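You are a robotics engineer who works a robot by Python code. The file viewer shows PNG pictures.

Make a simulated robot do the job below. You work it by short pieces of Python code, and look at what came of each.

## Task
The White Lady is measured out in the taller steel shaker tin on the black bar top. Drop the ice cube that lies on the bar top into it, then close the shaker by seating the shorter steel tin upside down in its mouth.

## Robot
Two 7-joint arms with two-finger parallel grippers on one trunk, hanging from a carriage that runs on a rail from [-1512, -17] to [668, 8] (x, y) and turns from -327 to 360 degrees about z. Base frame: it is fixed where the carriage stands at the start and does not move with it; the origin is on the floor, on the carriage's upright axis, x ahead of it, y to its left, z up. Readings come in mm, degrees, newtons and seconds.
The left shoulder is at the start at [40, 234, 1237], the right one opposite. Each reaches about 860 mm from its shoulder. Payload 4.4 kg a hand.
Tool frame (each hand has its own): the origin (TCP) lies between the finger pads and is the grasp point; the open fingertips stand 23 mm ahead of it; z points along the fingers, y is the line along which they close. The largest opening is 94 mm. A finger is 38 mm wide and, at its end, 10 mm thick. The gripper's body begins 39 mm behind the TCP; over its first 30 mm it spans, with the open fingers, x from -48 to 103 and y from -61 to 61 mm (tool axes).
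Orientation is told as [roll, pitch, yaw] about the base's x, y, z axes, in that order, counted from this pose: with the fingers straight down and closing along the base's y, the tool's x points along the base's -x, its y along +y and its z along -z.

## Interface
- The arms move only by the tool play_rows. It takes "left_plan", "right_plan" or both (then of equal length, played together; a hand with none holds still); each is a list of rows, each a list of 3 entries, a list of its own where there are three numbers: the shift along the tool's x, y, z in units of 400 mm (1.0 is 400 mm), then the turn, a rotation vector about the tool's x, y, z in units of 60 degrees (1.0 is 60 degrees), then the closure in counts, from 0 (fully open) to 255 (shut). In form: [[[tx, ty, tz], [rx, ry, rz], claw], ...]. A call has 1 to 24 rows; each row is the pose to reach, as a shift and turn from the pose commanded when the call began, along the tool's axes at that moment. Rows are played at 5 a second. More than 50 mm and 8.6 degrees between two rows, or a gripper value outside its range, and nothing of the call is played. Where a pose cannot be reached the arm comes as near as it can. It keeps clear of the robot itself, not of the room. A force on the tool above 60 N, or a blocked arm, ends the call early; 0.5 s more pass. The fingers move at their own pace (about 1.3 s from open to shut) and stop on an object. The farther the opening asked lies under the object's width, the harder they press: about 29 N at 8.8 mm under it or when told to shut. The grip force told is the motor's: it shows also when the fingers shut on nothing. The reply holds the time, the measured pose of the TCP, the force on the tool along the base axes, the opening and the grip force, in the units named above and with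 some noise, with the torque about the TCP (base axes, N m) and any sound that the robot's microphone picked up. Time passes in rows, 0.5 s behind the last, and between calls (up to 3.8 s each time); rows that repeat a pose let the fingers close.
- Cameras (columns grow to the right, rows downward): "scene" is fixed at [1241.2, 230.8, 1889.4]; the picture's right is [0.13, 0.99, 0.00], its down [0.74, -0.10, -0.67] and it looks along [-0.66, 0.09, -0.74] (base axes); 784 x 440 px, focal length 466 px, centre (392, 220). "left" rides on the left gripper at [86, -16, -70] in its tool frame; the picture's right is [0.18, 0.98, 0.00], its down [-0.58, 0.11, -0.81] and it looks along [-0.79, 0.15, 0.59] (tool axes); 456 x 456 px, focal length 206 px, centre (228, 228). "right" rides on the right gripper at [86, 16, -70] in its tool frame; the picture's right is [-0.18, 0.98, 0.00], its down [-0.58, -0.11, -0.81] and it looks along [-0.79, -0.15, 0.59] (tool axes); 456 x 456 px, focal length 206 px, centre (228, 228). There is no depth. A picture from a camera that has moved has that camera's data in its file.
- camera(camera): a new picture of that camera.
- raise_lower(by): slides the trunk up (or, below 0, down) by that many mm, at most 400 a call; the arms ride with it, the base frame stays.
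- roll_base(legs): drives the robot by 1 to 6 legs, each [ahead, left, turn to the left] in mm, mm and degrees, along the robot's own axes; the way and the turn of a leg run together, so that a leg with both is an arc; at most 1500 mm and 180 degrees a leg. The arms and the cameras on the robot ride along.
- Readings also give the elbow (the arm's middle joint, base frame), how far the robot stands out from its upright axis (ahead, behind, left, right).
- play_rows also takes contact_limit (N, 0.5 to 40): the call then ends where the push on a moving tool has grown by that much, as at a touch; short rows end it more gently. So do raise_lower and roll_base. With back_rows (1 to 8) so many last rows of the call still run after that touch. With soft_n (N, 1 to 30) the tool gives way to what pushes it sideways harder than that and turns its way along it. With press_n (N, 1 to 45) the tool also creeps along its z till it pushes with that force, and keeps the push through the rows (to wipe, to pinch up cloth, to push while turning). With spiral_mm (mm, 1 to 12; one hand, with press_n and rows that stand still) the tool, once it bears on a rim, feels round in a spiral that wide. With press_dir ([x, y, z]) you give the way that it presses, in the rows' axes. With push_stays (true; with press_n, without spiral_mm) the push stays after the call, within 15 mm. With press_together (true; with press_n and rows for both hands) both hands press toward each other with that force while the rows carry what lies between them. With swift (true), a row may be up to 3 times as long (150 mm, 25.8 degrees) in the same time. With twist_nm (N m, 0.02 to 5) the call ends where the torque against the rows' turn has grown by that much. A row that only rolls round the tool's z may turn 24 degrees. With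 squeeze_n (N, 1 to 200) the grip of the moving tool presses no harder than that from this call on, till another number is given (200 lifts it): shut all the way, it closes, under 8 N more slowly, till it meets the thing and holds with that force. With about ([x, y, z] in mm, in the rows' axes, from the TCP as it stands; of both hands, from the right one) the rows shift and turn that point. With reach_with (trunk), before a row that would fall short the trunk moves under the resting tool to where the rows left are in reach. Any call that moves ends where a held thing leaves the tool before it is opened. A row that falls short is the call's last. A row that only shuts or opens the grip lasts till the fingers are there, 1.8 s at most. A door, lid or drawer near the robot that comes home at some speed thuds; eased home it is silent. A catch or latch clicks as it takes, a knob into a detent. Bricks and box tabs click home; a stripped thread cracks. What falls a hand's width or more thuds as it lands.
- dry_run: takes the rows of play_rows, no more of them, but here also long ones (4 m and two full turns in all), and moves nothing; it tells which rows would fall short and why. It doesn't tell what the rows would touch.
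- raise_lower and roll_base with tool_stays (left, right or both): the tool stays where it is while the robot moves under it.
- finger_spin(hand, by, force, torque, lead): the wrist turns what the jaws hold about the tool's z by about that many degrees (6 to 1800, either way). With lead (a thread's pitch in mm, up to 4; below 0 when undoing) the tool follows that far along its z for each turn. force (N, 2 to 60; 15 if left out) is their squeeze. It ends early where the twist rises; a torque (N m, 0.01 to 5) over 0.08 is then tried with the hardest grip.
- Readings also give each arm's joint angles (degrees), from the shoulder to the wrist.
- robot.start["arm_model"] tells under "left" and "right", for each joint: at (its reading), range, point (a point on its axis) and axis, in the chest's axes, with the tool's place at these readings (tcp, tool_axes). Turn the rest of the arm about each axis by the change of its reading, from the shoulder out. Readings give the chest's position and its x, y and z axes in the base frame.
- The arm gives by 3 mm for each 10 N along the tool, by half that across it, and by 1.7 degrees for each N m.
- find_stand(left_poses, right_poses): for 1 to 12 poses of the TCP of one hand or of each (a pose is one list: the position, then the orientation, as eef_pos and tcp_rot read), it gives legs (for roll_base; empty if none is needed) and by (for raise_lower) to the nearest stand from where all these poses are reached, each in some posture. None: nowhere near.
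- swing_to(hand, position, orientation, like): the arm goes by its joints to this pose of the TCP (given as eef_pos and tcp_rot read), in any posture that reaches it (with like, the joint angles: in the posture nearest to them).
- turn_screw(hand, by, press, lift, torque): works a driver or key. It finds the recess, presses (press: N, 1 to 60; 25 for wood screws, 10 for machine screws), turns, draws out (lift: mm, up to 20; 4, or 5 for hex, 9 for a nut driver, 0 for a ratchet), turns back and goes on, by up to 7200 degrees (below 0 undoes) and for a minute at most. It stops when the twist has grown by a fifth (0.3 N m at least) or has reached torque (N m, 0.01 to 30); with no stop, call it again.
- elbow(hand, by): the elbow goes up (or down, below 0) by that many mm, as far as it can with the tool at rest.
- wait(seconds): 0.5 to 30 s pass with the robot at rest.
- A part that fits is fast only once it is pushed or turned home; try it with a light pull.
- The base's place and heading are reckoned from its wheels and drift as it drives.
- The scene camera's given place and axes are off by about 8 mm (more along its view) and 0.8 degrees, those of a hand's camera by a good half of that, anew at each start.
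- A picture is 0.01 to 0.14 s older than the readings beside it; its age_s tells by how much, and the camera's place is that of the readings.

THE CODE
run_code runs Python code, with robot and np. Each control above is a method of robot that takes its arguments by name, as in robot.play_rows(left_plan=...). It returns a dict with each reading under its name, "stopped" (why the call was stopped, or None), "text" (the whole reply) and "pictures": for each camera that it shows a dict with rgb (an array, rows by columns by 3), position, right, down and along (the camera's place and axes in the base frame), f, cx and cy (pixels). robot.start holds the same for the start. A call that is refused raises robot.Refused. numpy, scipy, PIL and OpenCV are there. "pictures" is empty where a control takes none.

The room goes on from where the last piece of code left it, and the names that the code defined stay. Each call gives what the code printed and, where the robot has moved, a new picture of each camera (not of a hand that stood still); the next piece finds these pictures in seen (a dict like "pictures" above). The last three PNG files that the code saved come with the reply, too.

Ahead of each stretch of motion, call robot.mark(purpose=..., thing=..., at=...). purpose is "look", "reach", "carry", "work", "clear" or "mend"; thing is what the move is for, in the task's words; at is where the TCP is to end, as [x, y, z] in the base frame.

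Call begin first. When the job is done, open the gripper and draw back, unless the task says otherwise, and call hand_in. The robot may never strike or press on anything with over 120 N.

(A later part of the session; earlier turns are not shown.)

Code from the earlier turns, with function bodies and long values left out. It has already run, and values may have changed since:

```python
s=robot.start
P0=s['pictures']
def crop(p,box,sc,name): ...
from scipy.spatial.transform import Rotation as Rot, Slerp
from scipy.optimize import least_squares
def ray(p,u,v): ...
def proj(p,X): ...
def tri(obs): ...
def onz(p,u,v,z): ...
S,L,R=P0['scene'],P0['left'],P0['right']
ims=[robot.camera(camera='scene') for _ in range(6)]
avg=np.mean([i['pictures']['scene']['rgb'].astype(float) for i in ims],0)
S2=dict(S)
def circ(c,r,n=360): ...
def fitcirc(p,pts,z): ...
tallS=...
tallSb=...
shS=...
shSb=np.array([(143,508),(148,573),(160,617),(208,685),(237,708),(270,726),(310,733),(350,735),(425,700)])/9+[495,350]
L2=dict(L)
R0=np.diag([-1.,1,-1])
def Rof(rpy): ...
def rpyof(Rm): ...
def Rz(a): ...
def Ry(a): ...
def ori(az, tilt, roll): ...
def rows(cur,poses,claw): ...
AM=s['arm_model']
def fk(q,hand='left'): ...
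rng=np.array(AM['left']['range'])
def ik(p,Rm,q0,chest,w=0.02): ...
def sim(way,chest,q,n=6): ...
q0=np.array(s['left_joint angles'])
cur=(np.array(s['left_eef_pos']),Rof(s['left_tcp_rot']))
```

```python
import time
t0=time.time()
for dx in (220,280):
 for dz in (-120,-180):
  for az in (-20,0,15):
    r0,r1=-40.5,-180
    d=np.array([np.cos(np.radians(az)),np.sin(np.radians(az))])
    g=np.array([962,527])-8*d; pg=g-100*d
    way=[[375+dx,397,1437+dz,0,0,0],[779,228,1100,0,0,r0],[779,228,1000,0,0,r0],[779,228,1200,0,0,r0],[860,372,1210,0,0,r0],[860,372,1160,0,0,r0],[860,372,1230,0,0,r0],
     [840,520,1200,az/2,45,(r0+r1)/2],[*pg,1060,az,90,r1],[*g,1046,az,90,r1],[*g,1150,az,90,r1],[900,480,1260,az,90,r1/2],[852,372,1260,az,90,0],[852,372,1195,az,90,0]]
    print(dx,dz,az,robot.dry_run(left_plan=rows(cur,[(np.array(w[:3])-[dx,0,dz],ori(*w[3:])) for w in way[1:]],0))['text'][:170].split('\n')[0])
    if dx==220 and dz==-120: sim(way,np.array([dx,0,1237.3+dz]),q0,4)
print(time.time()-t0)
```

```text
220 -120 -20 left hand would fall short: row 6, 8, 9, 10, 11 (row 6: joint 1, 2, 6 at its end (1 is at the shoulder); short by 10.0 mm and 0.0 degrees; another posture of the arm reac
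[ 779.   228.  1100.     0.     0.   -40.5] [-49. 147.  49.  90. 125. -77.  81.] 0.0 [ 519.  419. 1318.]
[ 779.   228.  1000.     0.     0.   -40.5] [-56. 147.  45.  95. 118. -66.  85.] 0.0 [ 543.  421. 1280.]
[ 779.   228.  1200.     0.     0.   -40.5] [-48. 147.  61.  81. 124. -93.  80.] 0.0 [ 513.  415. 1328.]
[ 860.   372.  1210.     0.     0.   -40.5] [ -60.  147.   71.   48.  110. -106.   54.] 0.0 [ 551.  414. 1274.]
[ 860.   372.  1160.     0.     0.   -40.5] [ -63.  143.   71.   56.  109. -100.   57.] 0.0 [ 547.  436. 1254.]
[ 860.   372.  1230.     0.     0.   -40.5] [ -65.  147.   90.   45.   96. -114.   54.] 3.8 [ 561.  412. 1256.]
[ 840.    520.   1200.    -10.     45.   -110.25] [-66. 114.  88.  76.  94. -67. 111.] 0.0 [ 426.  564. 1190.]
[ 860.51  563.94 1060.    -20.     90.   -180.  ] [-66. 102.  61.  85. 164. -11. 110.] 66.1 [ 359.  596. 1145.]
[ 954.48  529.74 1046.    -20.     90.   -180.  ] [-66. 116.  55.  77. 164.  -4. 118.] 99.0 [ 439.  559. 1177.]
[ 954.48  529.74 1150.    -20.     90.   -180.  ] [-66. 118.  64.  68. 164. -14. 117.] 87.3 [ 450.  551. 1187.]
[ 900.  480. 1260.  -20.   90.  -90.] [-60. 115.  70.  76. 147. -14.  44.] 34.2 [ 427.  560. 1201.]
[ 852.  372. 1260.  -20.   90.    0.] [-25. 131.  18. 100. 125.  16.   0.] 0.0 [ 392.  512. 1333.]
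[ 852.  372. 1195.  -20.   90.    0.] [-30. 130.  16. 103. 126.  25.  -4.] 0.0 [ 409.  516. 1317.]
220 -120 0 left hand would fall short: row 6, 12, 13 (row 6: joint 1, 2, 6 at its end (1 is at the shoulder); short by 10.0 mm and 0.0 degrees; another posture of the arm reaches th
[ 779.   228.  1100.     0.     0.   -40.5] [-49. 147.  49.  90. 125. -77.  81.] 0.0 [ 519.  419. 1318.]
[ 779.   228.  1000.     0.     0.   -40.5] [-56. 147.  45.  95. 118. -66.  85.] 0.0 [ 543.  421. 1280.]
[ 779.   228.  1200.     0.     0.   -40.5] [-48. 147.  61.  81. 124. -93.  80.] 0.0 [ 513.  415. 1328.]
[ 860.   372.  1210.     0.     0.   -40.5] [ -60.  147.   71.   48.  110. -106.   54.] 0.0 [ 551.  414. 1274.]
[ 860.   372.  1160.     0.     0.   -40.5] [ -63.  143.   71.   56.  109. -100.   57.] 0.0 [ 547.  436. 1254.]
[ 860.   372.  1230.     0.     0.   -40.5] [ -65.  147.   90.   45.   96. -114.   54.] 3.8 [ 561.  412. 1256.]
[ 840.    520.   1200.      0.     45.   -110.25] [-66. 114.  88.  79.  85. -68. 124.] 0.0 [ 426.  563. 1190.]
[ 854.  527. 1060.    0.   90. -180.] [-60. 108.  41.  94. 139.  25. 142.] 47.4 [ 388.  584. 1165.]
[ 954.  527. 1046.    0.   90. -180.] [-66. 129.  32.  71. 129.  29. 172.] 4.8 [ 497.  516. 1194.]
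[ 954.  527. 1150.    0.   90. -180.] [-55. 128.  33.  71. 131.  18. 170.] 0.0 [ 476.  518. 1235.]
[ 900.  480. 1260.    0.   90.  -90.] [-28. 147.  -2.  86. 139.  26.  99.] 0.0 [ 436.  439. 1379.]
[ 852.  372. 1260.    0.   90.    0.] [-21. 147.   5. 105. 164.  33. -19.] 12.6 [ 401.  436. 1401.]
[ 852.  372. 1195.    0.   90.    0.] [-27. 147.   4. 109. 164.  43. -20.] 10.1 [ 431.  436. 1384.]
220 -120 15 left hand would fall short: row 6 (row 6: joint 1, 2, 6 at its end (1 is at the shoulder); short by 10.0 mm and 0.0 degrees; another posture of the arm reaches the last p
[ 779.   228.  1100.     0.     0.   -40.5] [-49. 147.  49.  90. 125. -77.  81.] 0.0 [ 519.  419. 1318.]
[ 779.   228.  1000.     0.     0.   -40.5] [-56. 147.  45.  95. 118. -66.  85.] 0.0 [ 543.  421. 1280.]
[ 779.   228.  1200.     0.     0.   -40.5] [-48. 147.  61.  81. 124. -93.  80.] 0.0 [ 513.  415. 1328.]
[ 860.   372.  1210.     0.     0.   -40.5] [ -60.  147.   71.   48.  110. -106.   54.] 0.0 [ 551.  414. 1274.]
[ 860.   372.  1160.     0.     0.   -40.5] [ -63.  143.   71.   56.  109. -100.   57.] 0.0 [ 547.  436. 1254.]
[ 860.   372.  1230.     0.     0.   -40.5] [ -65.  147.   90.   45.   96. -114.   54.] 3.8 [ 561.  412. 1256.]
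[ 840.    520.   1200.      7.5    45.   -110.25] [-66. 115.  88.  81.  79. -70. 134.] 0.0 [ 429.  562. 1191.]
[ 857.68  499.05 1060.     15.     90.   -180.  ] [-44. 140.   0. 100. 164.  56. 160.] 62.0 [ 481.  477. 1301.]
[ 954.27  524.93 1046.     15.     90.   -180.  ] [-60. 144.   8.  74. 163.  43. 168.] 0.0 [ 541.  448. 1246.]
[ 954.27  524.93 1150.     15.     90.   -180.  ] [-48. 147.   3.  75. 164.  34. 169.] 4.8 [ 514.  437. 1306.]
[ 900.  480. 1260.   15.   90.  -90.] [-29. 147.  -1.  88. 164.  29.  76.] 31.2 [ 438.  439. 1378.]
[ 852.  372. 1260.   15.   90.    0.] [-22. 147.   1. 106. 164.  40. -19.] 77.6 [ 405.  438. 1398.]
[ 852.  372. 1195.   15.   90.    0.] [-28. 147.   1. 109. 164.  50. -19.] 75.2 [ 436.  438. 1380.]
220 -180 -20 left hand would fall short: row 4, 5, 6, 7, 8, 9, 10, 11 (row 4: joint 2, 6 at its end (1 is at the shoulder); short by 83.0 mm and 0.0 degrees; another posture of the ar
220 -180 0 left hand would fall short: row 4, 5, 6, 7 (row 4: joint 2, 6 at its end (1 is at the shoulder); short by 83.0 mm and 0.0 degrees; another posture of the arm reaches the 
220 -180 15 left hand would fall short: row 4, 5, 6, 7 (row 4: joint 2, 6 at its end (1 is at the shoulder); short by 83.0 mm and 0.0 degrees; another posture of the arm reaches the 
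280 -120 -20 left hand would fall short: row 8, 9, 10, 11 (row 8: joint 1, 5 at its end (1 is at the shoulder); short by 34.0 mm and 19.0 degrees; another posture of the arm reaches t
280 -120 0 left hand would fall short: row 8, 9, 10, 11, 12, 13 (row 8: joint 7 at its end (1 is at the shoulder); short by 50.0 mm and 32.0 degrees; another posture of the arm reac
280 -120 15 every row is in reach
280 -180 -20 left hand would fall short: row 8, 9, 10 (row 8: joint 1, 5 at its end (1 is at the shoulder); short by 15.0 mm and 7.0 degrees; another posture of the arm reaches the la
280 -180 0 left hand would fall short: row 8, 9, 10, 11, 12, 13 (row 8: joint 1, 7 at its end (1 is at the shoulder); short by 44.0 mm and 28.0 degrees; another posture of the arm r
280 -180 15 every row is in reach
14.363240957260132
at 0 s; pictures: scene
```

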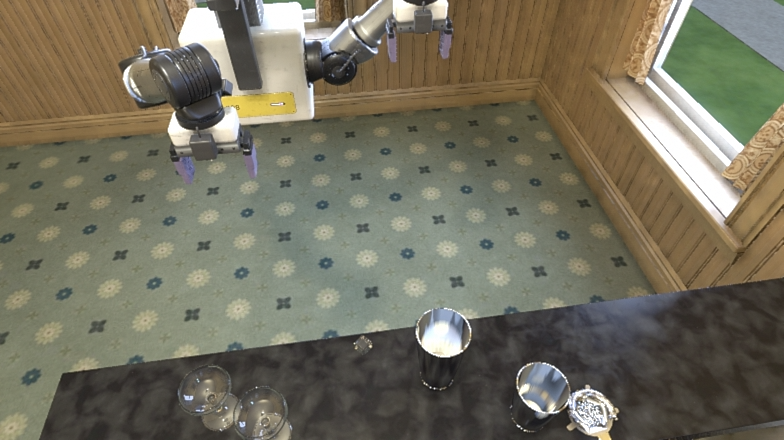

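```python
t0=time.time()
for dx in (260,300,340):
 for dz in (-60,-110,-150):
  for az in (-25,-10):
    r0,r1=49.5,180
    d=np.array([np.cos(np.radians(az)),np.sin(np.radians(az))])
    g=np.array([962,527])-8*d; pg=g-100*d
    way=[[375+dx,397,1437+dz,0,0,0],[779,228,1100,0,0,r0],[779,228,1000,0,0,r0],[779,228,1200,0,0,r0],[860,372,1210,0,0,r0],[860,372,1160,0,0,r0],[860,372,1220,0,0,r0],
     [850,520,1200,az,45,(r0+r1)/2],[*pg,1060,az,90,r1],[*g,1046,az,90,r1],[*g,1150,az,90,r1],[900,480,1260,az,90,r1/2],[852,372,1260,az,90,0],[852,372,1195,az,90,0],[*(np.array([852,372])-100*d),1200,az,90,0]]
    print(dx,dz,az,robot.dry_run(left_plan=rows(cur,[(np.array(w[:3])-[dx,0,dz],ori(*w[3:])) for w in way[1:]],0))['text'][:170].split('\n')[0])
    if dx==300 and dz==-110: sim(way,np.array([dx,0,1237.3+dz]),q0,4)
print(time.time()-t0)
for uv in [(197.5,250.5),(192,225),(221,215)]:
    print([np.round(onz(R,*uv,z)) for z in (1100,1200,1280)])
print(tri([(S,205,388),(R,216,191.5)]),tri([(S,260.5,411),(R,259,202.5)]))
```

```text
260 -60 -25 left hand would fall short: row 8, 9, 10, 11 (row 8: joint 1, 5 at its end (1 is at the shoulder); short by 73.0 mm and 141.0 degrees; another posture of the arm reaches 
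260 -60 -10 left hand would fall short: row 8, 9, 10, 11 (row 8: joint 1, 5 at its end (1 is at the shoulder); short by 60.0 mm and 124.0 degrees; another posture of the arm reaches 
260 -110 -25 left hand would fall short: row 8, 9, 10, 11 (row 8: joint 1, 5 at its end (1 is at the shoulder); short by 70.0 mm and 135.0 degrees; another posture of the arm reaches 
260 -110 -10 left hand would fall short: row 8, 9, 10, 11 (row 8: joint 1, 5 at its end (1 is at the shoulder); short by 54.0 mm and 109.0 degrees; another posture of the arm reaches 
260 -150 -25 left hand would fall short: row 8, 9, 10, 11 (row 8: joint 1, 5 at its end (1 is at the shoulder); short by 71.0 mm and 141.0 degrees; another posture of the arm reaches 
260 -150 -10 left hand would fall short: row 8, 9, 10, 11 (row 8: joint 1, 5 at its end (1 is at the shoulder); short by 48.0 mm and 95.0 degrees; another posture of the arm reaches t
300 -60 -25 left hand would fall short: row 8, 9, 10, 11 (row 8: joint 1, 5 at its end (1 is at the shoulder); short by 59.0 mm and 115.0 degrees; another posture of the arm reaches 
300 -60 -10 left hand would fall short: row 8, 9, 10, 11 (row 8: joint 1, 5 at its end (1 is at the shoulder); short by 51.0 mm and 104.0 degrees; another posture of the arm reaches 
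300 -110 -25 left hand would fall short: row 8, 9, 10, 11 (row 8: joint 1, 5 at its end (1 is at the shoulder); short by 54.0 mm and 102.0 degrees; another posture of the arm reaches 
[ 779.   228.  1100.     0.     0.    49.5] [-38. 143.  41. 109. 126. -70.  -2.] 0.0 [ 551.  442. 1358.]
[ 779.   228.  1000.     0.     0.    49.5] [-47. 144.  37. 113. 116. -58.   4.] 0.0 [ 587.  437. 1324.]
[ 779.   228.  1200.     0.     0.    49.5] [-32. 144.  46. 100. 133. -82.  -6.] 0.0 [ 526.  434. 1385.]
[ 860.   372.  1210.     0.     0.    49.5] [-39. 140.  42.  76. 128. -91. -30.] 0.0 [ 546.  460. 1346.]
[ 860.   372.  1160.     0.     0.    49.5] [-41. 138.  41.  81. 125. -85. -27.] 0.0 [ 549.  472. 1331.]
[ 860.   372.  1220.     0.     0.    49.5] [-38. 140.  42.  75. 128. -92. -30.] 0.0 [ 546.  457. 1349.]
[ 850.    520.   1200.    -25.     45.    114.75] [ -38.  106.   55.   85.  115.  -63. -132.] 0.0 [ 434.  587. 1218.]
[ 864.12  572.64 1060.    -25.     90.    180.  ] [ -56.   96.   41.   85.   32.   30. -121.] 63.9 [ 402.  605. 1141.]
[ 954.75  530.38 1046.    -25.     90.    180.  ] [ -66.  115.   38.   74.   61.   35. -138.] 0.0 [ 509.  566. 1176.]
[ 954.75  530.38 1150.    -25.     90.    180.  ] [ -48.  116.   29.   75.   52.   30. -123.] 0.0 [ 492.  563. 1227.]
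[ 900.  480. 1260.  -25.   90.   90.] [-17. 126.   2.  91.  69.  27. -36.] 0.0 [ 434.  536. 1331.]
[ 852.  372. 1260.  -25.   90.    0.] [ -8. 126.   5. 113. 113.  18.   8.] 0.0 [ 403.  537. 1341.]
[ 852.  372. 1195.  -25.   90.    0.] [-14. 125.   2. 116. 116.  27.   0.] 0.0 [ 424.  540. 1329.]
[ 761.37  414.26 1200.    -25.     90.      0.  ] [ 15. 122. -25. 126.  99.  24.  12.] 0.0 [ 319.  557. 1318.]
300 -110 -10 left hand would fall short: row 8, 9, 10, 11 (row 8: joint 1, 5 at its end (1 is at the shoulder); short by 45.0 mm and 90.0 degrees; another posture of the arm reaches t
[ 779.   228.  1100.     0.     0.    49.5] [-38. 143.  41. 109. 126. -70.  -2.] 0.0 [ 551.  442. 1358.]
[ 779.   228.  1000.     0.     0.    49.5] [-47. 144.  37. 113. 116. -58.   4.] 0.0 [ 587.  437. 1324.]
[ 779.   228.  1200.     0.     0.    49.5] [-32. 144.  46. 100. 133. -82.  -6.] 0.0 [ 526.  434. 1385.]
[ 860.   372.  1210.     0.     0.    49.5] [-39. 140.  42.  76. 128. -91. -30.] 0.0 [ 546.  460. 1346.]
[ 860.   372.  1160.     0.     0.    49.5] [-41. 138.  41.  81. 125. -85. -27.] 0.0 [ 549.  472. 1331.]
[ 860.   372.  1220.     0.     0.    49.5] [-38. 140.  42.  75. 128. -92. -30.] 0.0 [ 546.  457. 1349.]
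[ 850.    520.   1200.    -10.     45.    114.75] [ -33.  106.   49.   91.  101.  -60. -110.] 0.0 [ 426.  587. 1225.]
[ 855.64  545.75 1060.    -10.     90.    180.  ] [ -66.   91.   55.   99.   81.   11. -172.] 9.7 [ 377.  608. 1124.]
[ 954.12  528.39 1046.    -10.     90.    180.  ] [ -52.  126.   10.   84.  111.   41. -170.] 11.8 [ 533.  536. 1242.]
[ 954.12  528.39 1150.    -10.     90.    180.  ] [ -37.  127.    7.   85.  107.   30. -163.] 0.0 [ 500.  533. 1290.]
[ 900.  480. 1260.  -10.   90.   90.] [ -16.  118.   13.   99.  142.   10. -115.] 0.0 [ 420.  560. 1296.]
[ 852.  372. 1260.  -10.   90.    0.] [ -8. 130.   5. 119. 164.  28. -36.] 0.0 [ 406.  518. 1365.]
[ 852.  372. 1195.  -10.   90.    0.] [-15. 125.   6. 122. 158.  35. -38.] 0.0 [ 428.  538. 1330.]
[ 753.52  389.36 1200.    -10.     90.      0.  ] [ 13. 124. -19. 136. 155.  33. -39.] 0.0 [ 325.  552. 1328.]
300 -150 -25 left hand would fall short: row 8, 9, 10, 11 (row 8: joint 1, 5 at its end (1 is at the shoulder); short by 49.0 mm and 93.0 degrees; another posture of the arm reaches t
300 -150 -10 left hand would fall short: row 8, 9, 10 (row 8: joint 1, 5 at its end (1 is at the shoulder); short by 38.0 mm and 74.0 degrees; another posture of the arm reaches the l
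340 -60 -25 left hand would fall short: row 8, 9, 10, 11 (row 8: joint 1, 5 at its end (1 is at the shoulder); short by 50.0 mm and 96.0 degrees; another posture of the arm reaches t
340 -60 -10 left hand would fall short: row 8, 9, 10, 11 (row 8: joint 1, 5 at its end (1 is at the shoulder); short by 45.0 mm and 90.0 degrees; another posture of the arm reaches t
340 -110 -25 left hand would fall short: row 8, 9, 10, 11 (row 8: joint 1, 5 at its end (1 is at the shoulder); short by 44.0 mm and 85.0 degrees; another posture of the arm reaches t
340 -110 -10 left hand would fall short: row 8 (row 8: joint 1, 5 at its end (1 is at the shoulder); short by 37.0 mm and 75.0 degrees; another posture of the arm reaches the last pos
340 -150 -25 left hand would fall short: row 8, 9, 10, 11 (row 8: joint 1, 5 at its end (1 is at the shoulder); short by 40.0 mm and 76.0 degrees; another posture of the arm reaches t
340 -150 -10 left hand would fall short: row 8 (row 8: joint 1, 5 at its end (1 is at the shoulder); short by 30.0 mm and 58.0 degrees; another posture of the arm reaches the last pos
35.167391538619995
[array([1104., -176., 1100.]), array([ 940., -115., 1200.]), array([ 809.,  -67., 1280.])]
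[array([ 966., -148., 1100.]), array([ 841.,  -96., 1200.]), array([ 742.,  -53., 1280.])]
[array([ 938.,  -60., 1100.]), array([ 822.,  -32., 1200.]), array([ 728.,  -11., 1280.])]
(array([ 871.64,  -55.35, 1080.04]), [array([-1.7,  0.1]), array([ 1. , -0.5])]) (array([ 926.78,   44.54, 1082.77]), [array([-1.7,  0.3]), array([ 1. , -0.4])])
at 0 s; pictures: scene
```

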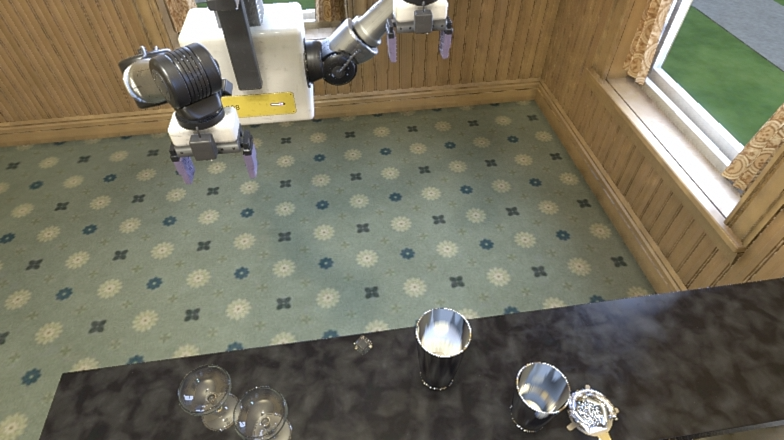

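```python
robot.mark(purpose='reach',thing='ice cube',at=[779,228,1000])
r=robot.roll_base(legs=[[300,3.4,0]]);print(r['stopped'])
if not r['stopped']:
    r=robot.raise_lower(by=-110)
print(r['text'])
```

```text
None
clock: 4.3
left_eef_pos: [673.8, 400.2, 1328.2]
left_tcp_rot: [0.0, -0.1, 0.1]
left_force: [0.3, 0.2, 0.5]
left_torque: [0.01, -0.03, 0.0]
left_gripper_width: 93.9
left_finger_force: 0.0
left_joint angles: [-2.8, 132.5, 28.2, 95.4, 136.2, -103.8, 23.6]
left_elbow: [380.1, 503.2, 1389.4]
right_eef_pos: [916.5, 22.5, 1269.4]
right_tcp_rot: [0.1, -0.1, 0.0]
right_force: [0.2, -0.7, 0.1]
right_torque: [-0.04, 0.02, 0.01]
right_gripper_width: 94.1
right_finger_force: 0.0
right_joint angles: [115.9, -11.8, -79.7, 20.7, -84.7, 115.2, -144.0]
right_elbow: [660.6, -125.9, 1287.9]
trunk travel left (down, up): [-264.0, 506.0]
robot x, y, heading: [292.2, -0.2, -0.1]
stands out: [673.0, 94.0, 583.0, 302.0]
chest position: [299.6, 3.3, 1127.8]
chest axes: [[1.0, -0.0001, 0.0002], [0.0001, 1.0, -0.0001], [-0.0002, 0.0001, 1.0]]
at 4 s; pictures: scene, right, left
```

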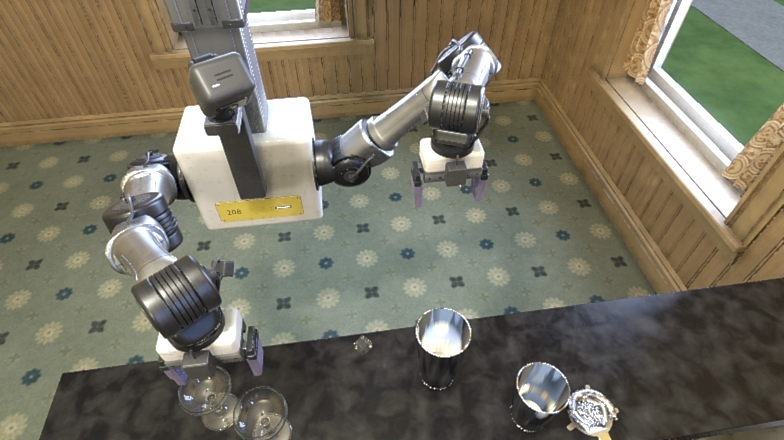

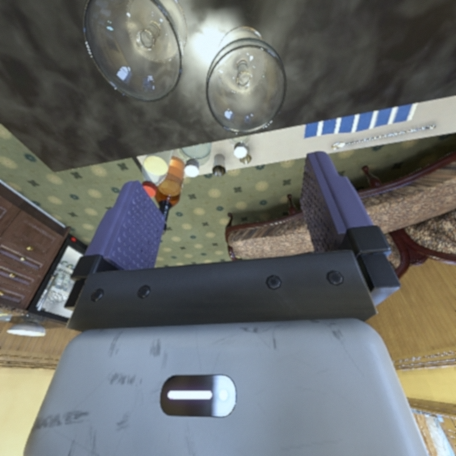

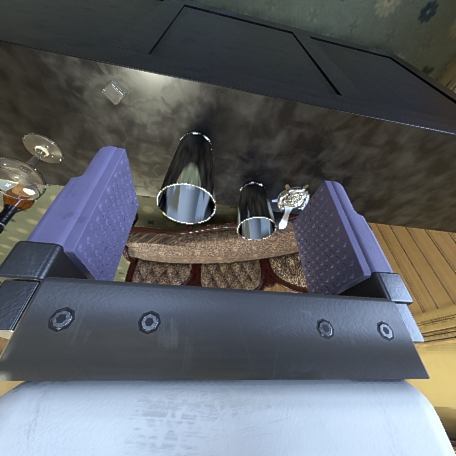

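```python
def grab(cam,n=5,g=0.75):
    ps=[robot.camera(camera=cam)['pictures'][cam] for _ in range(n)]
    p=dict(ps[-1])
    for k in ('position','right','down','along'): p[k]=np.mean([a[k] for a in ps],0)
    p['raw']=np.mean([a['rgb'] for a in ps],0)
    p['rgb']=np.clip(255*(p['raw']/255)**g,0,255).astype(np.uint8)
    p['sd']=np.std([a['position'] for a in ps],0)
    return p
r1_=r
L1=grab('left');S1=grab('scene');R1=grab('right')
print(L1['position'],L1['sd'],L1['along'])
crop(L1,(145,120,285,250),8,'a.png')
crop(L1,(93,72,133,112),20,'b.png')
crop(S1,(400,130,500,220),10,'c.png')
print(robot.camera(camera='left').keys())
```

```text
[ 587.4  384.1 1397.5] [0. 0. 0.] [ 0.79  0.15 -0.59]
dict_keys(['stopped', 'text', 'taken', 'pictures'])
at 4 s; pictures: a.png, b.png, c.png
```

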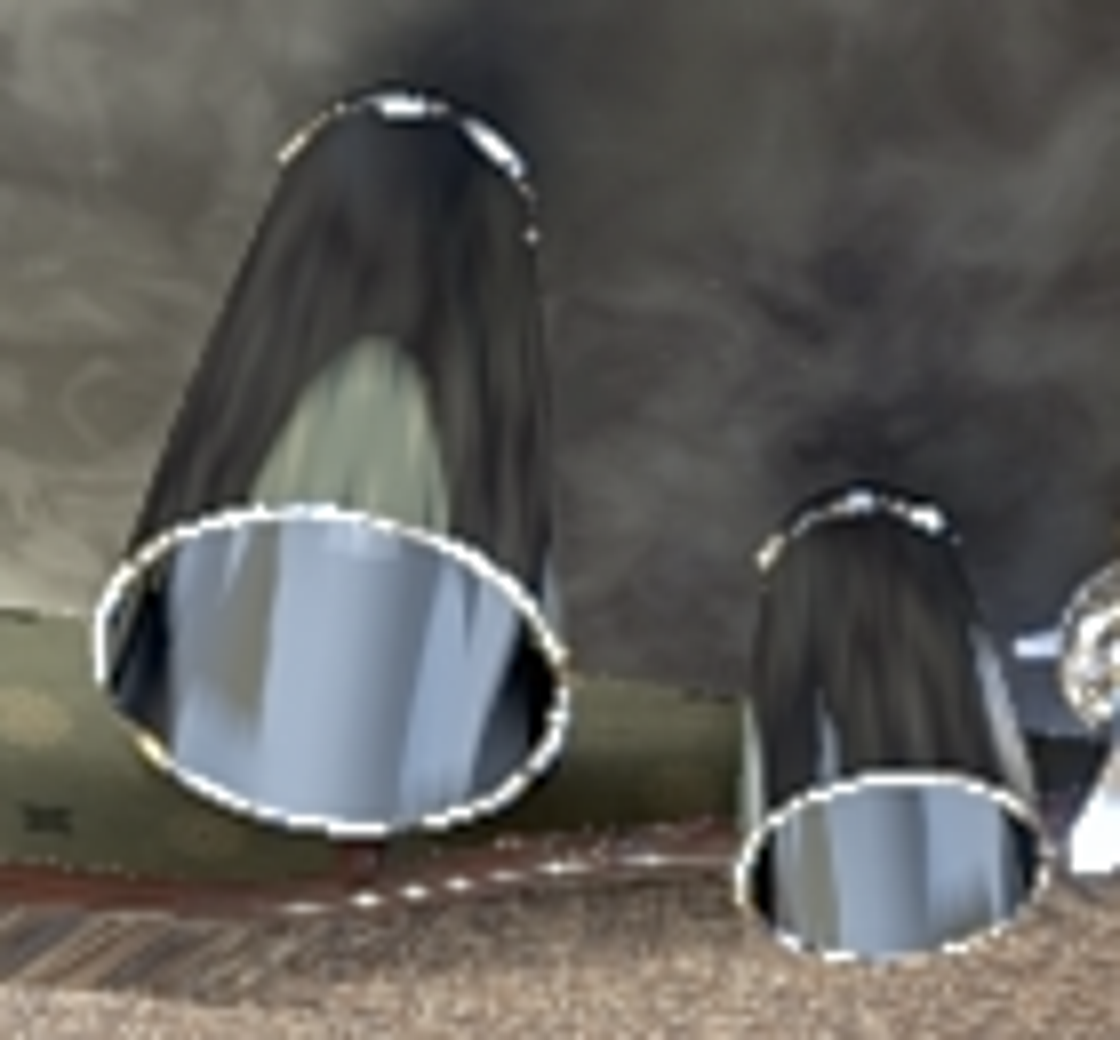

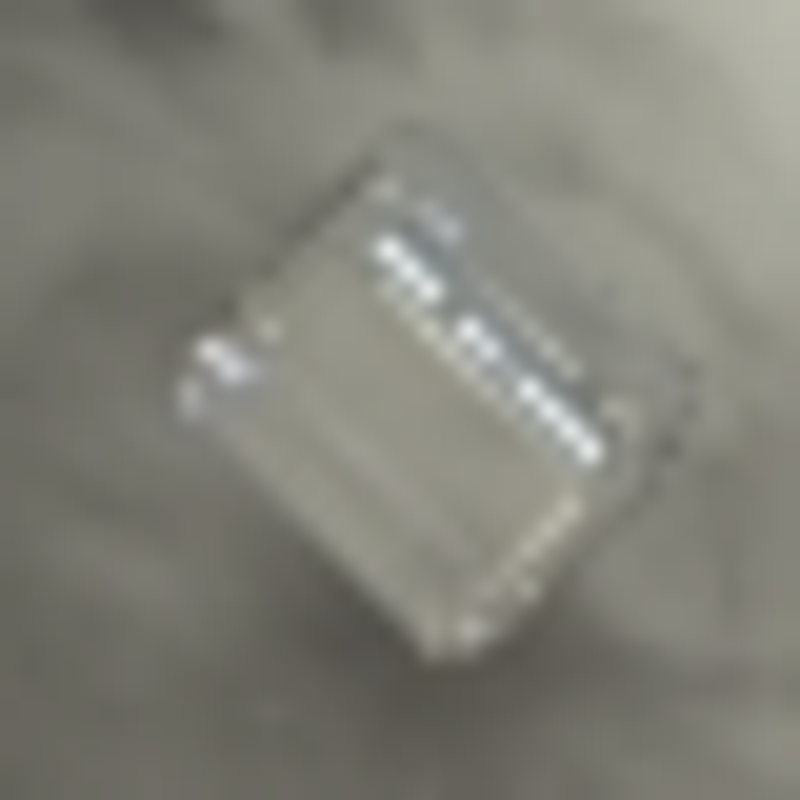

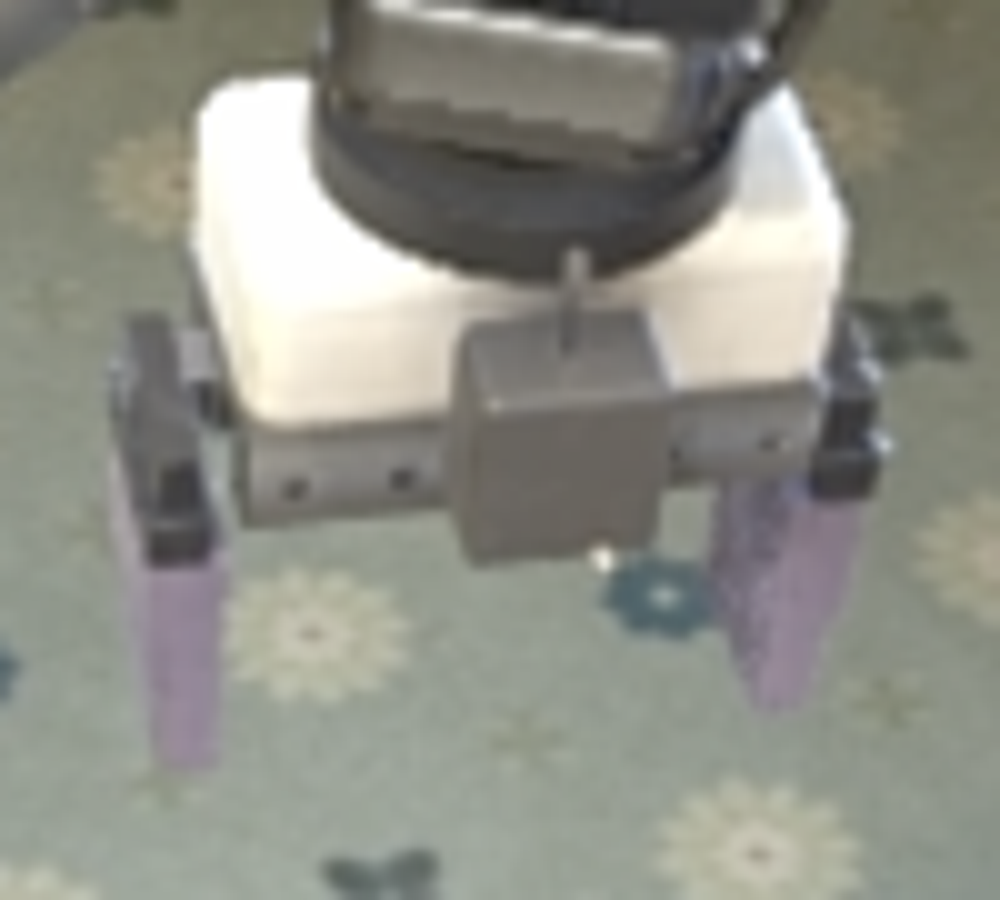

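```python
o=np.array([145,120])
tallL1=np.array([(100,650),(118,585),(170,540),(235,517),(310,512),(400,528),(480,570),(530,618),(560,665),(558,725),(520,772),(455,812),(355,830),(270,817),(200,785),(150,747)])/8+o
tallL1b=np.array([(288,152),(315,125),(342,108),(400,103),(440,110),(480,135),(512,163),(528,195)])/8+o
shL1=np.array([(742,880),(765,825),(820,792),(900,778),(975,785),(1025,820),(1043,865),(1010,917),(965,945),(850,957),(790,942)])/8+o
shL1b=np.array([(768,553),(805,520),(858,502),(895,506),(928,517)])/8+o
o=np.array([120,150])
tallL0=np.array([(322,560),(345,527),(378,514),(440,517),(480,538),(505,570),(475,600),(440,610),(400,608),(355,595)])/6+o
shL0=np.array([(600,608),(625,583),(650,578),(700,579),(735,607),(710,635),(680,645),(620,635)])/6+o
def corr(p,e):
    # e: shift (mm) and turn (deg) in the camera's own axes
    A=np.array([p['right'],p['down'],p['along']],float).T
    q=dict(p);q['position']=np.array(p['position'])+A@e[:3]
    B=A@Rot.from_rotvec(e[3:6],degrees=True).as_matrix()
    q['right'],q['down'],q['along']=B.T
    return q
def cres(p,pts,c,r):
    C=proj(p,circ(c,r,180));out=[]
    for x in pts:
        i=np.argmin(((C-x)**2).sum(1));t=C[(i+1)%180]-C[i-1];t/=np.linalg.norm(t)
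        d=x-C[i];out.append(t[0]*d[1]-t[1]*d[0])
    return np.array(out)
names=['zt','tx','ty','tz','tr','tb','sx','sy','sz','sr','sb','cx','cy']
x0=np.r_[[974,860,372,1157,47,34.5,962,527,1112,44,33.7,779,228],np.zeros(12)]
CO=[('S',S,tallS,'t'),('S',S,tallSb,'tb'),('S',S,shS,'s'),('S',S,shSb,'sb'),('L',L1,tallL1,'t'),('L',L1,tallL1b,'tb'),('L',L1,shL1,'s'),('L',L1,shL1b,'sb'),('L',L,tallL0,'t'),('L',L,shL0,'s')]
CU=[('S',S,(363.0,345.2)),('L',L1,(93+435/20,72+392/20))]
def tool(r,v,h='left'): return np.array(r[h+'_eef_pos'])+Rof(r[h+'_tcp_rot'])@np.array(v)
def toolc(p):
    # tool pose from the left camera's given pose
    A=np.array([p['right'],p['down'],p['along']],float).T
    Rt=A@Acam.T
    return np.array(p['position'])-Rt@pcam,Rt
a_=np.array([-86,16,64.]);a_=np.array([-0.7927,0.1486,0.5912]);a_/=np.linalg.norm(a_)
r_=np.array([a_[1],-a_[0],0]);r_/=np.linalg.norm(r_)
Acam=np.array([r_,np.cross(a_,r_),a_]).T;pcam=np.array([86,-16,-70.])
print(toolc(L1)[0],rpyof(toolc(L1)[1]),toolc(L)[0],rpyof(toolc(L)[1]))
pt,Rt=toolc(L1)
for v in [(19,-47,23),(-19,-47,23),(19,47,23),(-19,47,23)]:
    print(v,proj(L1,pt+Rt@v)*3,(proj(S,pt+Rt@v)-[400,130])*10)
PT=[('S',S,pt+Rt@[-19,-52,23],(400+18.5,130+77.2),0.7),('S',S,pt+Rt@[-19,52,23],(400+77.7,130+71.2),0.7)]
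def res(x):
    v=dict(zip(names,x));E={'L':x[13:19],'S':x[19:25]}
    G={'t':([v['tx'],v['ty'],v['tz']],v['tr']),'tb':([v['tx'],v['ty'],v['zt']+3],v['tb']),'s':([v['sx'],v['sy'],v['sz']],v['sr']),'sb':([v['sx'],v['sy'],v['zt']+3],v['sb'])}
    out=[]
    for k,p,pts,g in CO: out.append(cres(corr(p,E[k]),pts,*G[g])/(0.6 if len(g)==1 else 1.0))
    for k,p,uv in CU: out.append((proj(corr(p,E[k]),[v['cx'],v['cy'],v['zt']+14])-uv)/0.6)
    for k,p,X,uv,sg in PT: out.append((proj(corr(p,E[k]),X)-uv)/sg)
    out.append(E['L']/[3,3,3,.35,.35,.35]);out.append(E['S']/[6,6,10,.6,.6,.6])
    return np.concatenate(out)
def solve():
    global X,V,EL,ES
    f=least_squares(res,x0,diff_step=None,x_scale=1.0);X=f.x
    sd=np.sqrt(np.diag(np.linalg.inv(f.jac.T@f.jac)))
    V=dict(zip(names,X));EL=X[13:19];ES=X[19:25]
    print({n:(round(float(a),1),round(float(b),1)) for n,a,b in zip(names,X,sd)});print('EL',EL,sd[13:19],'ES',ES,'rms',np.sqrt(np.mean(f.fun**2)))
solve()
for uv in [(370,240),(175,405),(450,675),(620,470)]:
    print(onz(corr(L1,EL),93+uv[0]/20,72+uv[1]/20,V['zt']+28))
```

```text
[ 673.5   400.16 1327.64] [-0.03 -0.1   0.07] [ 374.48  397.19 1437.54] [ 0.07 -0.09  0.07]
(19, -47, 23) [427.89 448.  ] [159.1  597.88]
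(-19, -47, 23) [453.19 603.5 ] [195.99 749.4 ]
(19, 47, 23) [945.17 530.05] [671.01 549.01]
(-19, 47, 23) [862.49 654.09] [723.31 697.45]
{'zt': (979.2, 4.9), 'tx': (855.6, 2.2), 'ty': (365.8, 1.4), 'tz': (1156.4, 3.1), 'tr': (47.4, 0.4), 'tb': (32.3, 0.7), 'sx': (958.7, 2.6), 'sy': (521.3, 2.1), 'sz': (1109.2, 3.7), 'sr': (44.0, 0.4), 'sb': (32.0, 1.0), 'cx': (772.4, 2.4), 'cy': (222.2, 2.2)}
EL [ 0.82 -1.82  8.63  0.46  0.07 -0.06] [1.72 2.8  1.8  0.14 0.15 0.21] ES [-2.12  0.68 -4.99  0.4  -0.2   0.77] rms 0.6200194575582693
[ 754.14  225.52 1007.21]
[ 769.76  206.62 1007.21]
[ 787.68  223.91 1007.21]
[ 767.98  241.78 1007.21]
at 4 s; pictures: none, as the robot has not moved
```

```python
PT=PT[:2]+[('L',L1,pt+Rt@v,np.array(uv)/3,1.5) for v,uv in [((19,-47,23),(378,447)),((-19,-47,23),(414,615)),((19,47,23),(975,543)),((-19,47,23),(879,670))]]
def res(x):
    v=dict(zip(names,x));E={'L':x[13:19],'S':x[19:25]}
    G={'t':([v['tx'],v['ty'],v['tz']],v['tr']),'tb':([v['tx'],v['ty'],v['zt']+3],v['tb']),'s':([v['sx'],v['sy'],v['sz']],v['sr']),'sb':([v['sx'],v['sy'],v['zt']+3],v['sb'])}
    out=[]
    for k,p,pts,g in CO: out.append(cres(corr(p,E[k]),pts,*G[g])/(0.6 if len(g)==1 else 1.5))
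    for k,p,uv in CU: out.append((proj(corr(p,E[k]),[v['cx'],v['cy'],v['zt']+14])-uv)/0.6)
    for k,p,X,uv,sg in PT: out.append((proj(corr(p,E[k]),X)-uv)/sg)
    out.append(E['L']/[4,4,10,.45,.45,.45]);out.append(E['S']/[7,7,18,.7,.7,.7])
    return np.concatenate(out)
solve()
for k,p,Xp,uv,sg in PT: print(proj(corr(p,EL if k=='L' else ES),Xp)-uv)
for k,p,uv in CU: print(proj(corr(p,EL if k=='L' else ES),[V['cx'],V['cy'],V['zt']+14])-uv)
for uv in [(370,240),(175,405),(450,675),(620,470)]:
    print(onz(corr(L1,EL),93+uv[0]/20,72+uv[1]/20,V['zt']+28))
```

```text
{'zt': (983.0, 3.7), 'tx': (853.3, 1.6), 'ty': (366.9, 0.8), 'tz': (1157.4, 1.8), 'tr': (46.5, 0.4), 'tb': (31.1, 0.9), 'sx': (954.8, 2.5), 'sy': (519.7, 1.6), 'sz': (1111.3, 2.5), 'sr': (43.3, 0.4), 'sb': (31.1, 1.2), 'cx': (772.5, 1.5), 'cy': (226.2, 1.9)}
EL [ 1.33 -4.51 14.34  0.23  0.   -0.13] [0.55 0.51 0.78 0.13 0.15 0.23] ES [-1.53  2.06  8.41  0.47 -0.11  0.74] rms 0.5221766778554243
[0.11 0.19]
[-0.23 -0.37]
[ 0.14 -1.18]
[1.59 1.37]
[-0.49 -1.36]
[-1.17  1.56]
[-0.23 -0.72]
[0.01 0.5 ]
[ 754.99  229.77 1011.01]
[ 770.3   211.25 1011.01]
[ 787.86  228.12 1011.01]
[ 768.55  245.65 1011.01]
at 4 s; pictures: none, as the robot has not moved
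```

```python
from scipy.special import comb
def bez(ctrl,n,ease=True):
    C=np.array(ctrl,float);m=len(C)-1
    u=np.linspace(0,1,400)
    B=np.stack([comb(m,i)*u**i*(1-u)**(m-i) for i in range(m+1)],1)@C
    d=np.diff(B,axis=0);ds=np.sqrt((d[:,:3]**2).sum(1)/50**2+(d[:,3:6]**2).sum(1)/8.6**2)
    sL=np.r_[0,np.cumsum(ds)];sL/=sL[-1]
    if ease:
        w=np.minimum(1,np.minimum(np.arange(1,n+1),np.arange(n,0,-1))/3.);t=np.cumsum(w)/w.sum()
    else: t=np.arange(1,n+1)/n
    return np.stack([np.interp(t,sL,B[:,j]) for j in range(B.shape[1])],1)
cur=(np.array(r['left_eef_pos']),Rof(r['left_tcp_rot']))
def show(r):
    print('stopped:',r['stopped'])
    print('\n'.join(l for l in r['text'].split('\n') if not l.startswith(('right','chest axes','stands','trunk','robot x'))))
def play(W,claw,dry=False,**kw):
    global cur,r
    poses=[(np.array(w[:3],float),ori(*w[3:6])) for w in W]
    pl=rows(cur,poses,claw)
    if dry:
        t=robot.dry_run(left_plan=pl)['text'].split('\n')[0];print(t);return 'every row' in t
    r=robot.play_rows(left_plan=pl,**kw)
    cur=poses[-1] if not r['stopped'] else (np.array(r['left_eef_pos']),Rof(r['left_tcp_rot']))
    show(r);return r
W=bez([[*cur[0],0,0,0],[765,235,1230,0,0,40],[773,227,1075,0,0,47]],12)
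if play(W,0,dry=True):
    robot.mark(purpose='reach',thing='ice cube',at=[773,227,1010])
    play(W,np.linspace(10,90,12))
    L2=grab('left');S2=grab('scene')
    uv=proj(corr(L2,EL),[V['cx'],V['cy'],V['zt']+14]);print(uv)
    u,v=np.round(uv).astype(int);crop(L2,(u-45,v-45,u+45,v+45),10,'a.png');print(u-45,v-45)
    crop(S2,(313,265,413,365),9,'b.png')
```

```text
every row is in reach
stopped: None
clock: 7.0
left_eef_pos: [771.7, 226.6, 1073.0]
left_tcp_rot: [-0.1, 0.2, -47.0]
left_force: [0.5, -0.3, -0.2]
left_torque: [0.0, 0.01, 0.02]
left_gripper_width: 60.8
left_finger_force: 0.1
left_joint angles: [-45.5, 139.3, 48.7, 111.7, 118.2, -71.9, 7.2]
left_elbow: [565.8, 463.6, 1323.4]
left joints allow a turn about the tool's z of: [180.0, -170.0]
chest position: [299.2, 3.3, 1127.6]
[226.19 142.86]
181 98
at 7 s; pictures: scene, left, a.png, b.png
```

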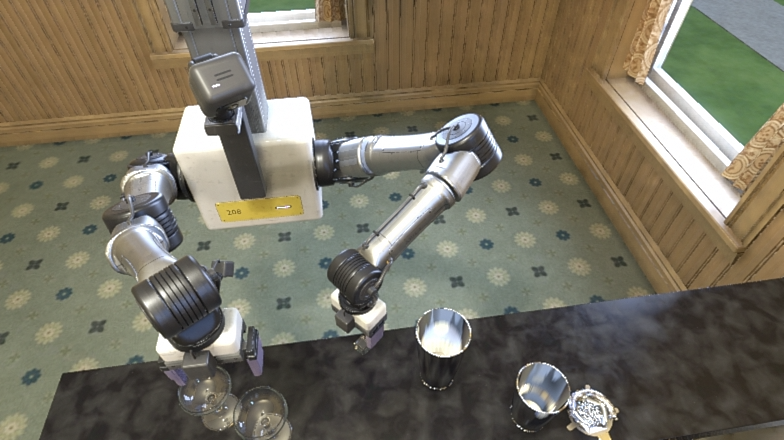

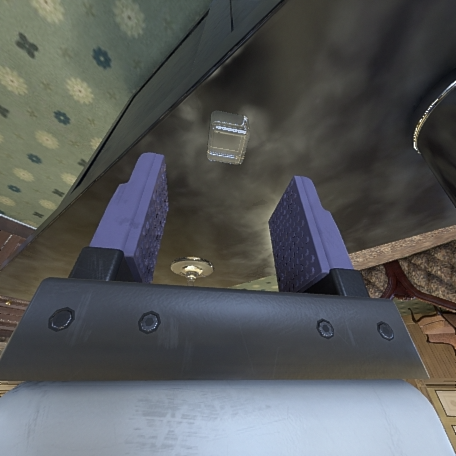

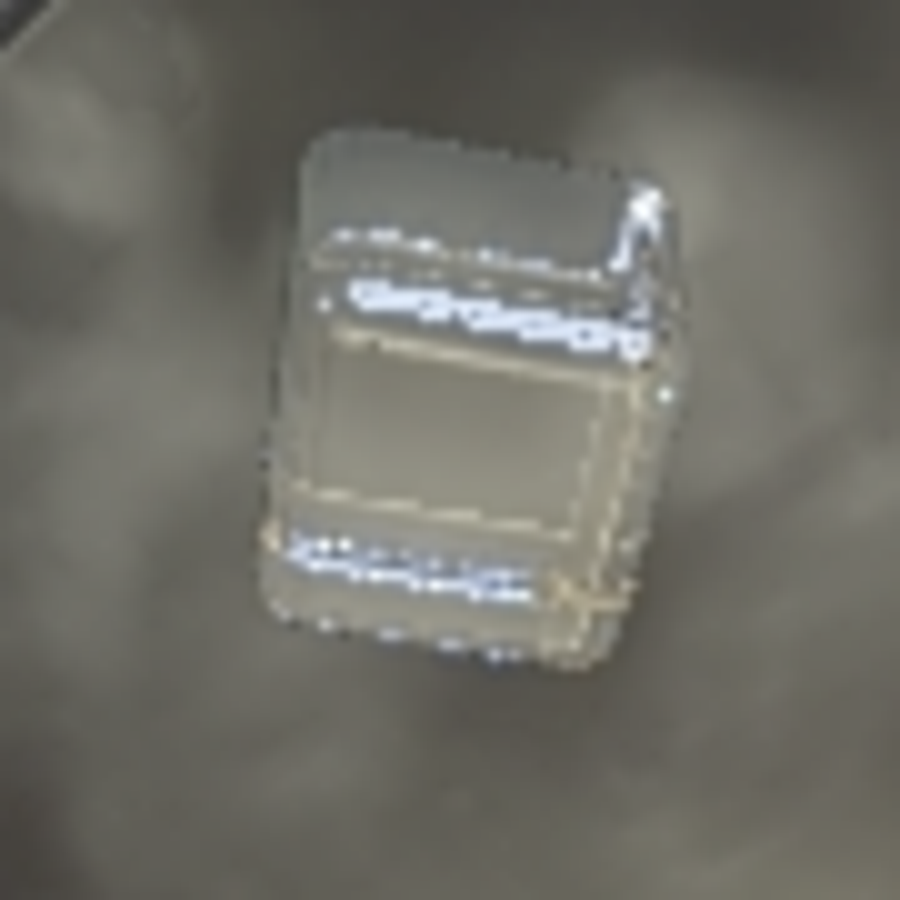

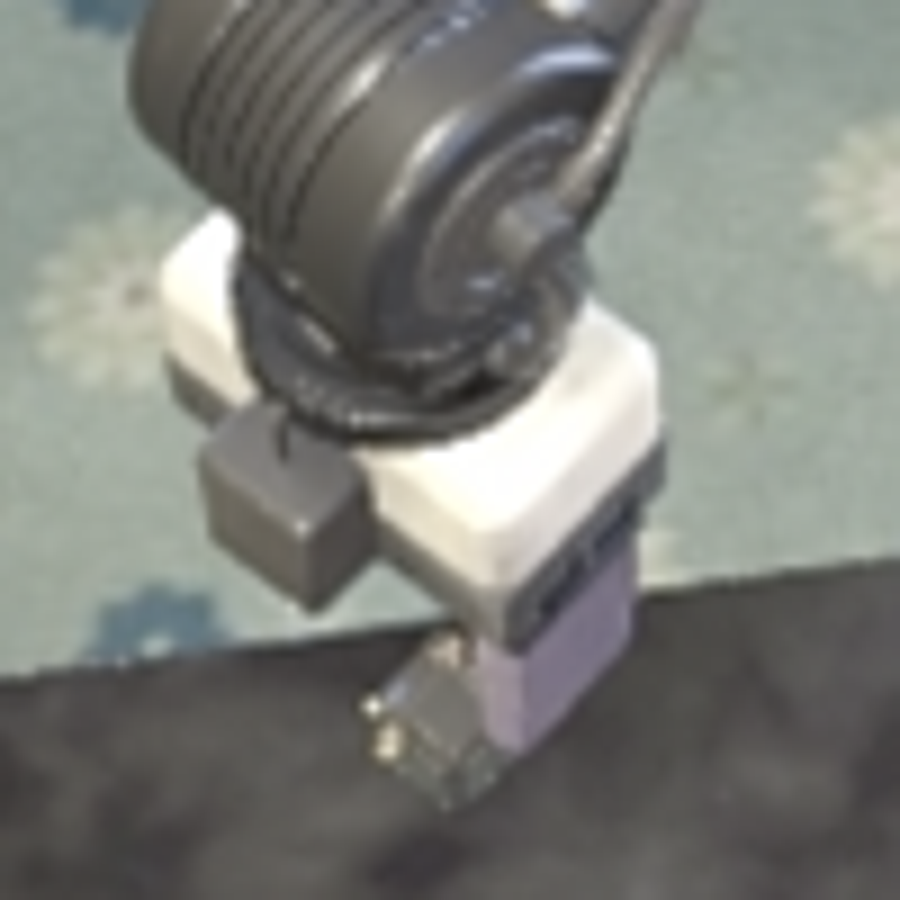

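```python
cubL2=np.array([(350,128),(480,147),(620,172),(668,200),(682,300),(683,400),(650,520),(622,640),(570,672),(440,652),(300,622),(260,570),(275,420),(295,220),(308,155)])/10+[181,98]
cubL1=np.array([(400,122),(320,210),(230,315),(175,400),(300,535),(420,650),(470,660),(560,575),(670,465),(695,380),(560,255)])/20+[93,72]
cubS=np.array([(390,200),(290,290),(215,380),(235,485),(310,550),(395,603),(490,540),(580,450),(585,360),(490,275)])/20+[343,325]
SIL=[('L',L2,cubL2),('L',L1,cubL1),('S',S,cubS)]
names=['zt','tx','ty','tz','tr','tb','sx','sy','sz','sr','sb','cx','cy']
x0=np.r_[X[:25],27,43]
def silres(p,pts,c,a,yaw,rr=3.):
    out=[];Rm=Rz(yaw)
    for u,v in pts:
        o,d=ray(p,u,v);D=np.linalg.norm(c-o)
        Pp=(o+np.outer(np.linspace(D-30,D+30,241),d)-c)@Rm
        q=np.abs(Pp)-(a/2-rr)
        sd=np.linalg.norm(np.maximum(q,0),axis=1)+np.minimum(q.max(1),0)-rr
        out.append(sd.min()*p['f']/D)
    return np.array(out)
CU=[]
res_old=res
def res(x):
    E={'L':x[13:19],'S':x[19:25]}
    c=np.array([x[11],x[12],x[0]+x[25]/2])
    return np.concatenate([res_old(x)]+[silres(corr(p,E[k]),pts,c,x[25],x[26])/(1.5 if p is L2 else 0.8) for k,p,pts in SIL])
solve();print(X[25:])
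crop(L2,(396,60,456,180),8,'a.png')
print(proj(corr(L2,EL),circ([V['tx'],V['ty'],V['zt']+3],V['tb'],12)))
```

```text
{'zt': (979.2, 2.9), 'tx': (853.8, 1.5), 'ty': (367.6, 0.7), 'tz': (1156.4, 1.5), 'tr': (46.6, 0.3), 'tb': (30.6, 0.8), 'sx': (955.6, 2.2), 'sy': (520.9, 1.5), 'sz': (1110.7, 2.1), 'sr': (43.4, 0.4), 'sb': (30.2, 1.1), 'cx': (773.1, 1.2), 'cy': (227.2, 1.1)}
EL [ 0.98 -4.35 14.27  0.26  0.15  0.17] [0.47 0.48 0.7  0.1  0.12 0.16] ES [-2.76  1.88  7.01  0.42 -0.02  0.62] rms 0.5270584385384935
[26.17 43.35]
[[461.66 139.34]
 [491.15 123.  ]
 [519.21  98.9 ]
 [537.47  71.74]
 [536.6   50.44]
 [513.32  44.9 ]
 [476.38  58.16]
 [441.2   83.3 ]
 [418.68 110.02]
 [411.71 131.14]
 [418.56 143.53]
 [436.24 146.3 ]]
at 7 s; pictures: a.png
```

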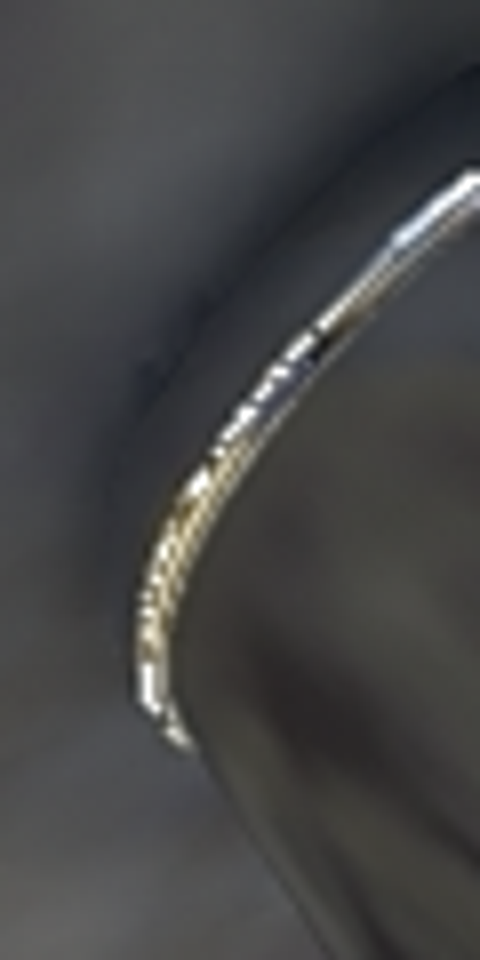

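```python
print(toolc(L2)[0],rpyof(toolc(L2)[1]))
cur=(np.array([772.0,226.7,1073.5]),cur[1])
robot.mark(purpose='reach',thing='ice cube',at=[773,227,1007])
W=bez([[*cur[0],0,0,47],[773.1,227.2,1007,0,0,46.7]],6)
W=np.vstack([W,W[-1:],W[-1:]])
play(W,[90,95,100,110,120,125,255,255],squeeze_n=14)
```

```text
[ 771.56  226.99 1072.05] [ -0.15   0.28 -47.04]
stopped: None
clock: 10.1
left_eef_pos: [774.1, 226.8, 1007.9]
left_tcp_rot: [-0.1, 0.2, -47.0]
left_force: [-0.7, -0.4, 0.3]
left_mean force: [0.03, -0.03, 0.45]
left_torque: [-0.01, -0.04, 0.01]
left_gripper_width: 26.8
left_finger_force: 14.1
left_joint angles: [-51.0, 140.1, 45.1, 113.6, 112.1, -64.4, 9.9]
left_elbow: [586.8, 462.2, 1301.0]
left joints allow a turn about the tool's z of: [180.0, -160.0]
chest position: [299.3, 3.4, 1127.6]
at 10 s; pictures: scene, left
```

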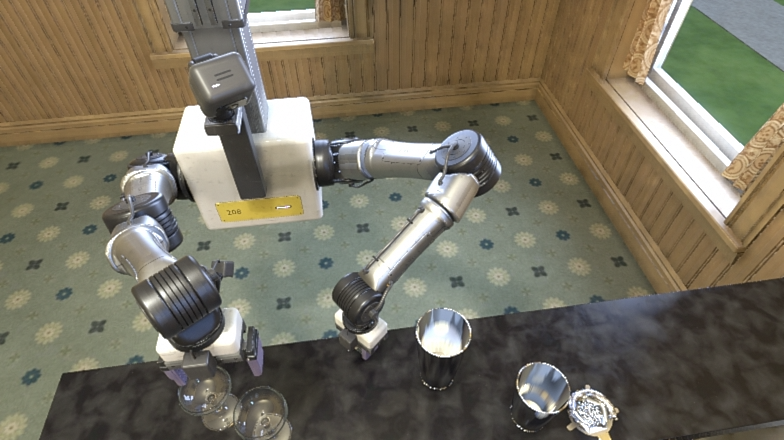

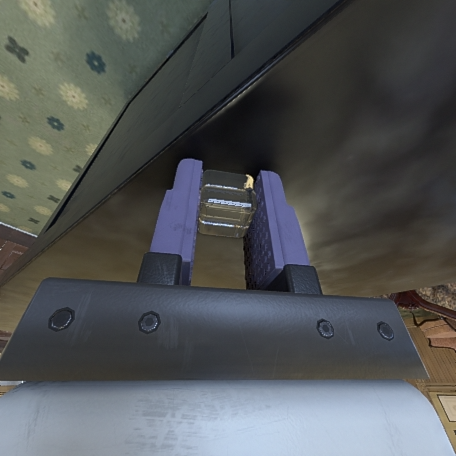

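```python
L3=grab('left');crop(L3,(180,155,280,255),9,'b.png')
W=bez([[*cur[0],0,0,46.7],[773,227,1200,0,0,46.7],[775,232,1260,0,0,46.7],[853.8,367.6,1212,0,0,46.7]],14)
print(W[:,:3],np.linalg.norm(W[:,:2]-[853.8,367.6],axis=1))
if play(W,255,dry=True):
    robot.mark(purpose='carry',thing='ice cube',at=[854,368,1140])
    play(W,255)
    L4=grab('left');S4=grab('scene')
    crop(L4,(120,70,340,270),5,'a.png')
    print(toolc(L4)[0])
```

```text
[[ 773.1   227.19 1016.65]
 [ 773.11  227.23 1035.94]
 [ 773.23  227.47 1064.87]
 [ 773.59  228.16 1093.79]
 [ 774.4   229.64 1122.68]
 [ 776.03  232.6  1151.41]
 [ 779.27  238.36 1179.55]
 [ 785.71  249.73 1205.21]
 [ 797.04  269.51 1222.46]
 [ 811.17  294.03 1227.7 ]
 [ 825.59  318.98 1225.57]
 [ 839.81  343.5  1219.78]
 [ 849.16  359.61 1214.75]
 [ 853.8   367.6  1212.  ]] [161.95 161.91 161.64 160.86 159.18 155.8  149.19 136.13 113.32  85.03  56.21  27.87   9.24   0.  ]
every row is in reach
stopped: None
clock: 13.3
left_eef_pos: [854.6, 366.9, 1212.8]
left_tcp_rot: [-0.1, 0.2, -47.0]
left_force: [0.4, 0.1, -0.3]
left_torque: [0.02, 0.01, 0.02]
left_gripper_width: 26.8
left_finger_force: 13.2
left_joint angles: [-42.1, 137.4, 50.3, 77.2, 123.0, -94.8, -23.1]
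left_elbow: [548.5, 474.9, 1328.5]
left joints allow a turn about the tool's z of: [150.0, -200.0]
chest position: [299.3, 3.3, 1128.2]
[ 855.17  367.63 1212.51]
at 13 s; pictures: scene, left, b.png, a.png
```

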